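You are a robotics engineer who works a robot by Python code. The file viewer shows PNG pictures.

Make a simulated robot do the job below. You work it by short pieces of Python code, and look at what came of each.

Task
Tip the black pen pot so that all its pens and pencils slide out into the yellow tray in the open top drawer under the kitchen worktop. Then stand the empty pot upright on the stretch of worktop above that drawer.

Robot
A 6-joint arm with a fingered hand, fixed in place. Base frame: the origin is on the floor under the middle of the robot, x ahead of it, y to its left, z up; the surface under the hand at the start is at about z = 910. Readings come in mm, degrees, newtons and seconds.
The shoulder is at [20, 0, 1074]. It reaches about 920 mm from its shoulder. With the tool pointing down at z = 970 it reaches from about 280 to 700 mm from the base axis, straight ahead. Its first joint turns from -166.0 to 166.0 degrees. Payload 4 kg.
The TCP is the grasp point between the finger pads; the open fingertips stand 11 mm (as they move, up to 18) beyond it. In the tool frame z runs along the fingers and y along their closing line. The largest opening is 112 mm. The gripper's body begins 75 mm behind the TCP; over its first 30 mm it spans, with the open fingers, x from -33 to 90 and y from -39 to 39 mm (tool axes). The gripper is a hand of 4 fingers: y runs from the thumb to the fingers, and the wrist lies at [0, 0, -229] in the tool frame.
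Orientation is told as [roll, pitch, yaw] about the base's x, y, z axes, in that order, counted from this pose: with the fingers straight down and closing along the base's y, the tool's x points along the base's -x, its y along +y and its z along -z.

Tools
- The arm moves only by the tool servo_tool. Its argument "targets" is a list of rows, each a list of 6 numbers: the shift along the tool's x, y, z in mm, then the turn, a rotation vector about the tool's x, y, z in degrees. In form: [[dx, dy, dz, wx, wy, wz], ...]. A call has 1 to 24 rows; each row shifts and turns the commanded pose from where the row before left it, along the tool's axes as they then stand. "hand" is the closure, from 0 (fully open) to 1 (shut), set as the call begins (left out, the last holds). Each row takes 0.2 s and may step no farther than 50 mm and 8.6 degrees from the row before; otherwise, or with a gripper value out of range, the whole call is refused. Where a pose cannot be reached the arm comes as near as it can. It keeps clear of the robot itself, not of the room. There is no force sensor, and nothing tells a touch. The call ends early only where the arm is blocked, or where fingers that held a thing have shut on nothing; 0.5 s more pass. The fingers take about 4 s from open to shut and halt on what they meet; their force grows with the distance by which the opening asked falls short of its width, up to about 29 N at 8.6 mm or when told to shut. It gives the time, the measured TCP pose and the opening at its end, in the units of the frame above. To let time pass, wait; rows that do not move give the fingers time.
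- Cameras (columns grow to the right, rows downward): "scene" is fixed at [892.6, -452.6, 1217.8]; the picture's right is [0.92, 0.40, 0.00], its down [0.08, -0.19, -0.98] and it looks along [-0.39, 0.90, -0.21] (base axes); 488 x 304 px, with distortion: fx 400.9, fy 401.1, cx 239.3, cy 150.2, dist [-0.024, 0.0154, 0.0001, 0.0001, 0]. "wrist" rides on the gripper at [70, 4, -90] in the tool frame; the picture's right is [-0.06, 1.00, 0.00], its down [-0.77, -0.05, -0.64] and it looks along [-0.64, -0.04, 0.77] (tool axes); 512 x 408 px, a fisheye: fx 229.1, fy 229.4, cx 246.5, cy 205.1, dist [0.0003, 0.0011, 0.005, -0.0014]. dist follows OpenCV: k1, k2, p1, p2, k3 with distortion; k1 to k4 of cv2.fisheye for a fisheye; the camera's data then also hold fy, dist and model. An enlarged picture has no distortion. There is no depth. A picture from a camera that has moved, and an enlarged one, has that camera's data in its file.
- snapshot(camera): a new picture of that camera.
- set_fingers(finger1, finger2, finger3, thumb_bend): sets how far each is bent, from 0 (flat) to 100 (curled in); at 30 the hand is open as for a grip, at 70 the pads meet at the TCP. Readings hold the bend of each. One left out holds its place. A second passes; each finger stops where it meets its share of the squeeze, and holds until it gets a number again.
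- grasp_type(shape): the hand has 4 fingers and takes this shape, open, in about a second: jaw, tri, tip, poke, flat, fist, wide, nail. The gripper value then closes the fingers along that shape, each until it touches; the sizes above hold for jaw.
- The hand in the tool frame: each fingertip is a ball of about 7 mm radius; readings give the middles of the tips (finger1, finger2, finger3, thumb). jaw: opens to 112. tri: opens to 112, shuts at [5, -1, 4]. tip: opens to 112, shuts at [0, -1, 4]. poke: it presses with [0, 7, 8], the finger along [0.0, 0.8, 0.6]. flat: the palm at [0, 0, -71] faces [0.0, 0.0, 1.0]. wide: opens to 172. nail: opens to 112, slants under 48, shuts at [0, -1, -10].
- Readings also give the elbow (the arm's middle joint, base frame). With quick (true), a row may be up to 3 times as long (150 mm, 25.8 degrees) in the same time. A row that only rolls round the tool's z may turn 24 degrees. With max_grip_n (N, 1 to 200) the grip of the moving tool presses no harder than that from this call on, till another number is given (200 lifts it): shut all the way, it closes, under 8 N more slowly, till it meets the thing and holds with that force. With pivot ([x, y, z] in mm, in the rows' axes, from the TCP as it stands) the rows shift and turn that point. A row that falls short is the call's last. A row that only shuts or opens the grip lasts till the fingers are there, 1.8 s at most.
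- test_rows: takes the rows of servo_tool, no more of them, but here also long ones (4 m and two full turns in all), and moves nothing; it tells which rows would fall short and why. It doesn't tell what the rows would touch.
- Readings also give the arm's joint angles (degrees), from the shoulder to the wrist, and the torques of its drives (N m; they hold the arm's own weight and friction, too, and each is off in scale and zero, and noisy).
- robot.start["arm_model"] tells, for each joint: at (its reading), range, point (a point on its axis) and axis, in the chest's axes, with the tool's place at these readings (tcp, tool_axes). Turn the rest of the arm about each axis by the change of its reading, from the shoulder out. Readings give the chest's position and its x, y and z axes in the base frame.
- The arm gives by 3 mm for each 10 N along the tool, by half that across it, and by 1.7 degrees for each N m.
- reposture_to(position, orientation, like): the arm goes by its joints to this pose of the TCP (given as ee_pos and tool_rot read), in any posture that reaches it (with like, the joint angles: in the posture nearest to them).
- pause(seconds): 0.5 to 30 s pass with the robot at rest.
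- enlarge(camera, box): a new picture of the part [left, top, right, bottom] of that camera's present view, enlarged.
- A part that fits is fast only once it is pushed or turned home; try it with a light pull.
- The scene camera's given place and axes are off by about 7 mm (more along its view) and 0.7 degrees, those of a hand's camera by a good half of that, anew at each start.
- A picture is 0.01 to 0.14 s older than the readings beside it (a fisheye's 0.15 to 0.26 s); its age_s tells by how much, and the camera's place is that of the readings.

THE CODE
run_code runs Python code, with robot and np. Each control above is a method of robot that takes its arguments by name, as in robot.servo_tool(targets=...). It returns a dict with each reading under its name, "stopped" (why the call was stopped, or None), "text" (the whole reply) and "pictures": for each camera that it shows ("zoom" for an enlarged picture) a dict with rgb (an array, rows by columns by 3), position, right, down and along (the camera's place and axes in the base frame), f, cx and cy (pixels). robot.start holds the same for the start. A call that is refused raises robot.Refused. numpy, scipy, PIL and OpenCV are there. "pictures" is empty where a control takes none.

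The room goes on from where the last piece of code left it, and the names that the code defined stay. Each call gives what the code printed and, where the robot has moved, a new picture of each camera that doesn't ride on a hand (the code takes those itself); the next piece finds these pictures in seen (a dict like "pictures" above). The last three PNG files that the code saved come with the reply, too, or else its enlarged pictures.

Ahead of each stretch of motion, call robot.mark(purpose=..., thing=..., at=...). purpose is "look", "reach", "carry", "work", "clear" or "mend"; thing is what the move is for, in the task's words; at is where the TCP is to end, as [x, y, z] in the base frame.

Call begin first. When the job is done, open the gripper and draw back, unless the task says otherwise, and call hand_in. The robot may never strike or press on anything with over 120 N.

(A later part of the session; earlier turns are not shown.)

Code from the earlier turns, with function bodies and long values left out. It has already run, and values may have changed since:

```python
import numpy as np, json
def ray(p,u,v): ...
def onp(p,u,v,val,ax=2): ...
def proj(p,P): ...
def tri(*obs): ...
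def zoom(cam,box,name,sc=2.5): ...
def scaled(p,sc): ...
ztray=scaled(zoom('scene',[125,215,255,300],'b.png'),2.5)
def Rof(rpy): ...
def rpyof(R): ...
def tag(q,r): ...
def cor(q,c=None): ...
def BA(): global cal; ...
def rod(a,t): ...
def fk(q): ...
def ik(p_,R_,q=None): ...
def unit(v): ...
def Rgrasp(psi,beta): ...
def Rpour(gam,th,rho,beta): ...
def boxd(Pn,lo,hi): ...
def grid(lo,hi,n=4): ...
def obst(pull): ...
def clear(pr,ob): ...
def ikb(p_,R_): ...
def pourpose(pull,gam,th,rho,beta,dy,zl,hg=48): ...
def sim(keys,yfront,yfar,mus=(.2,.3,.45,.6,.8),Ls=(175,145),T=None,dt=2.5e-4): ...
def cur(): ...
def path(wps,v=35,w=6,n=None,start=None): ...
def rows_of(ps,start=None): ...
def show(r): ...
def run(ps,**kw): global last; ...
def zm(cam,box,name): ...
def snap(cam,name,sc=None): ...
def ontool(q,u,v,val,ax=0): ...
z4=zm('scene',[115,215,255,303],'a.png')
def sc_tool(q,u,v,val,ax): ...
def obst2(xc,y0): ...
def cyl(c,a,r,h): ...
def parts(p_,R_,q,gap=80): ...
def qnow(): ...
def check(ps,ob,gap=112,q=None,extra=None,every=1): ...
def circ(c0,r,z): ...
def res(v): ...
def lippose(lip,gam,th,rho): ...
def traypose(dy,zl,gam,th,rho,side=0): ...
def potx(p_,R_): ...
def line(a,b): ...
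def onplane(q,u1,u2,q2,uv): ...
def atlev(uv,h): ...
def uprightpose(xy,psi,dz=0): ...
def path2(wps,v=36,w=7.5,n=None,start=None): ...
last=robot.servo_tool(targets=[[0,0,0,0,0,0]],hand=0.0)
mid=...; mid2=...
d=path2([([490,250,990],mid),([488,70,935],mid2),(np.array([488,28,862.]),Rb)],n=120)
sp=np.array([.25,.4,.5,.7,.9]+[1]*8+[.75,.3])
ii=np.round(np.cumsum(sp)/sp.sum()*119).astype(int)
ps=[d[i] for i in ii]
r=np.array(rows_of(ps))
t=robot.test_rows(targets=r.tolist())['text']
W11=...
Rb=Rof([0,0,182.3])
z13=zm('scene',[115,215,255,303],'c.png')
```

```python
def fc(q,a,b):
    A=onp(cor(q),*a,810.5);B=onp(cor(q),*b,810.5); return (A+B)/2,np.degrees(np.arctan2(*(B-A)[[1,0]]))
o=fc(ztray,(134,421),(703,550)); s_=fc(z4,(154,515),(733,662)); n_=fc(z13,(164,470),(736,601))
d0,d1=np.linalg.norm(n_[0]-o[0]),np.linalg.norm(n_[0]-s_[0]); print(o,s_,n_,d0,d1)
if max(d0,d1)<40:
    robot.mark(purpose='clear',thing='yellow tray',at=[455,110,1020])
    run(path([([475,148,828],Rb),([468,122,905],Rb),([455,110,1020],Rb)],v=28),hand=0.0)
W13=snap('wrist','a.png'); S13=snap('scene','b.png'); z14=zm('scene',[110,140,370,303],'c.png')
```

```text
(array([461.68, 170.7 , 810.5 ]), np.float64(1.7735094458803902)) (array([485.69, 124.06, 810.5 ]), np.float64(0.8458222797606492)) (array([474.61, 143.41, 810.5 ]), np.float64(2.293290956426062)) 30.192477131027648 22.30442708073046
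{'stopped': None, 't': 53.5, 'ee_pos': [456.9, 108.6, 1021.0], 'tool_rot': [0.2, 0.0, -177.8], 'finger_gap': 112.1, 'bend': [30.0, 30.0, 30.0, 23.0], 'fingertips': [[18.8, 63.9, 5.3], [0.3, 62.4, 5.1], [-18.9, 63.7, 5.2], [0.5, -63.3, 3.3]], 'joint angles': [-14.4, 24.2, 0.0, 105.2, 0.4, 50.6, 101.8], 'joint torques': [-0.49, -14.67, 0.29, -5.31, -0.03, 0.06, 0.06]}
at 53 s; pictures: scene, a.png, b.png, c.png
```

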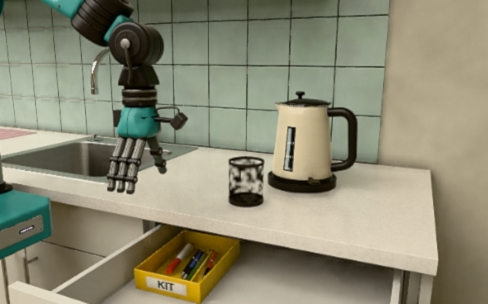

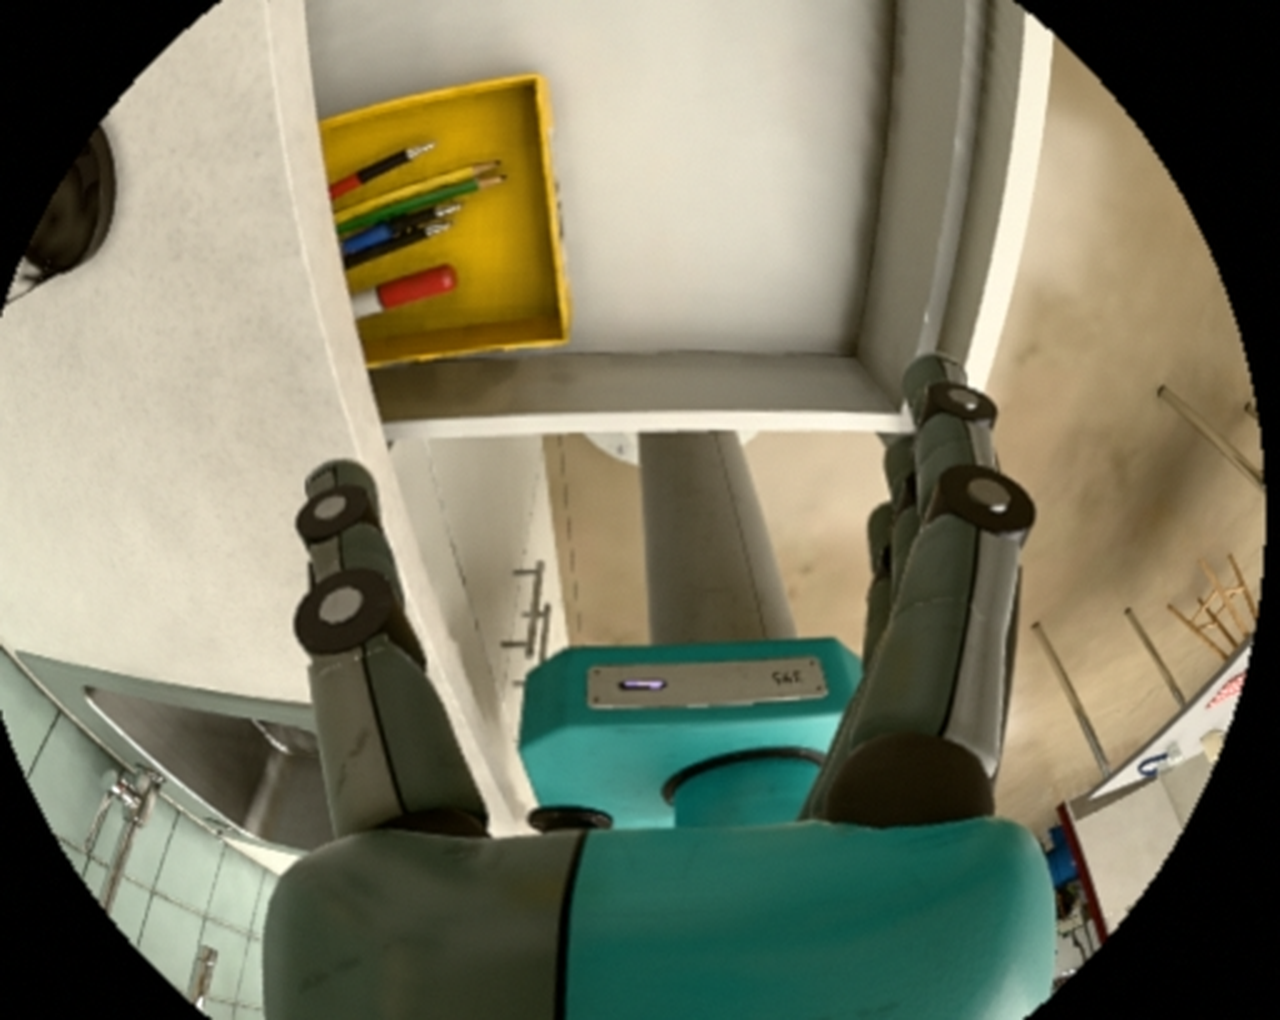

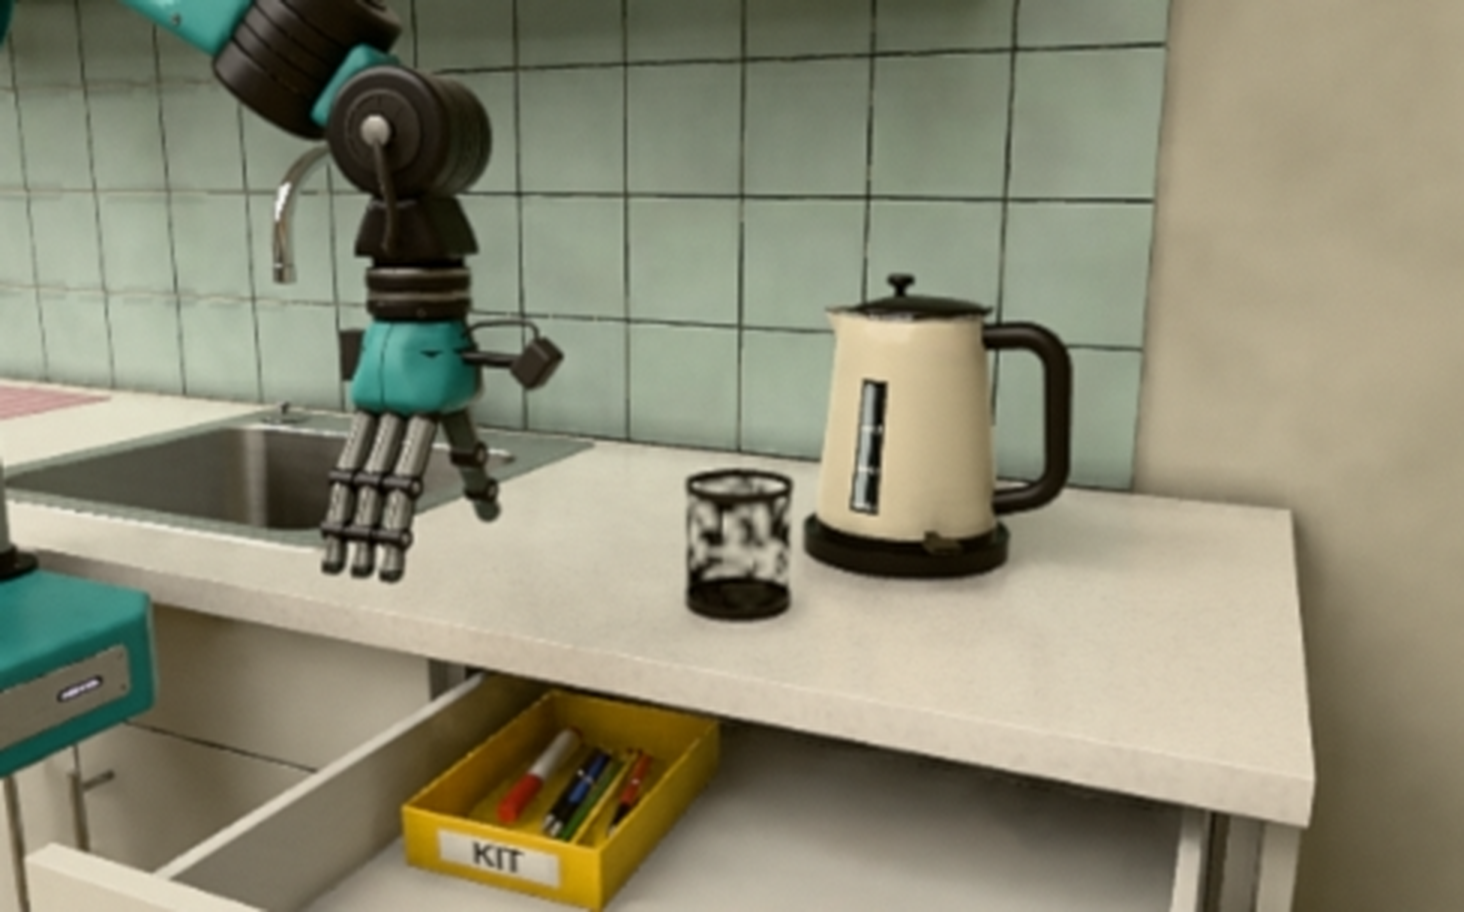

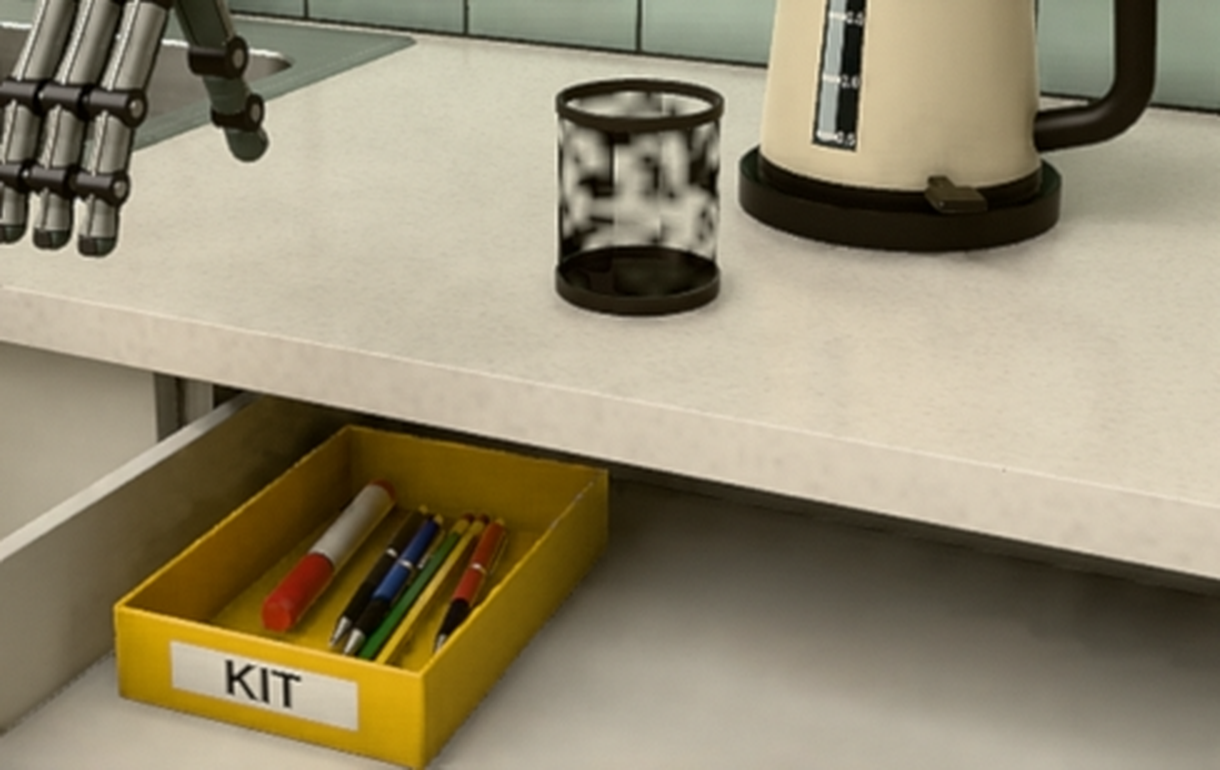

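Request:
hand_in()

```text
Handed in.
```

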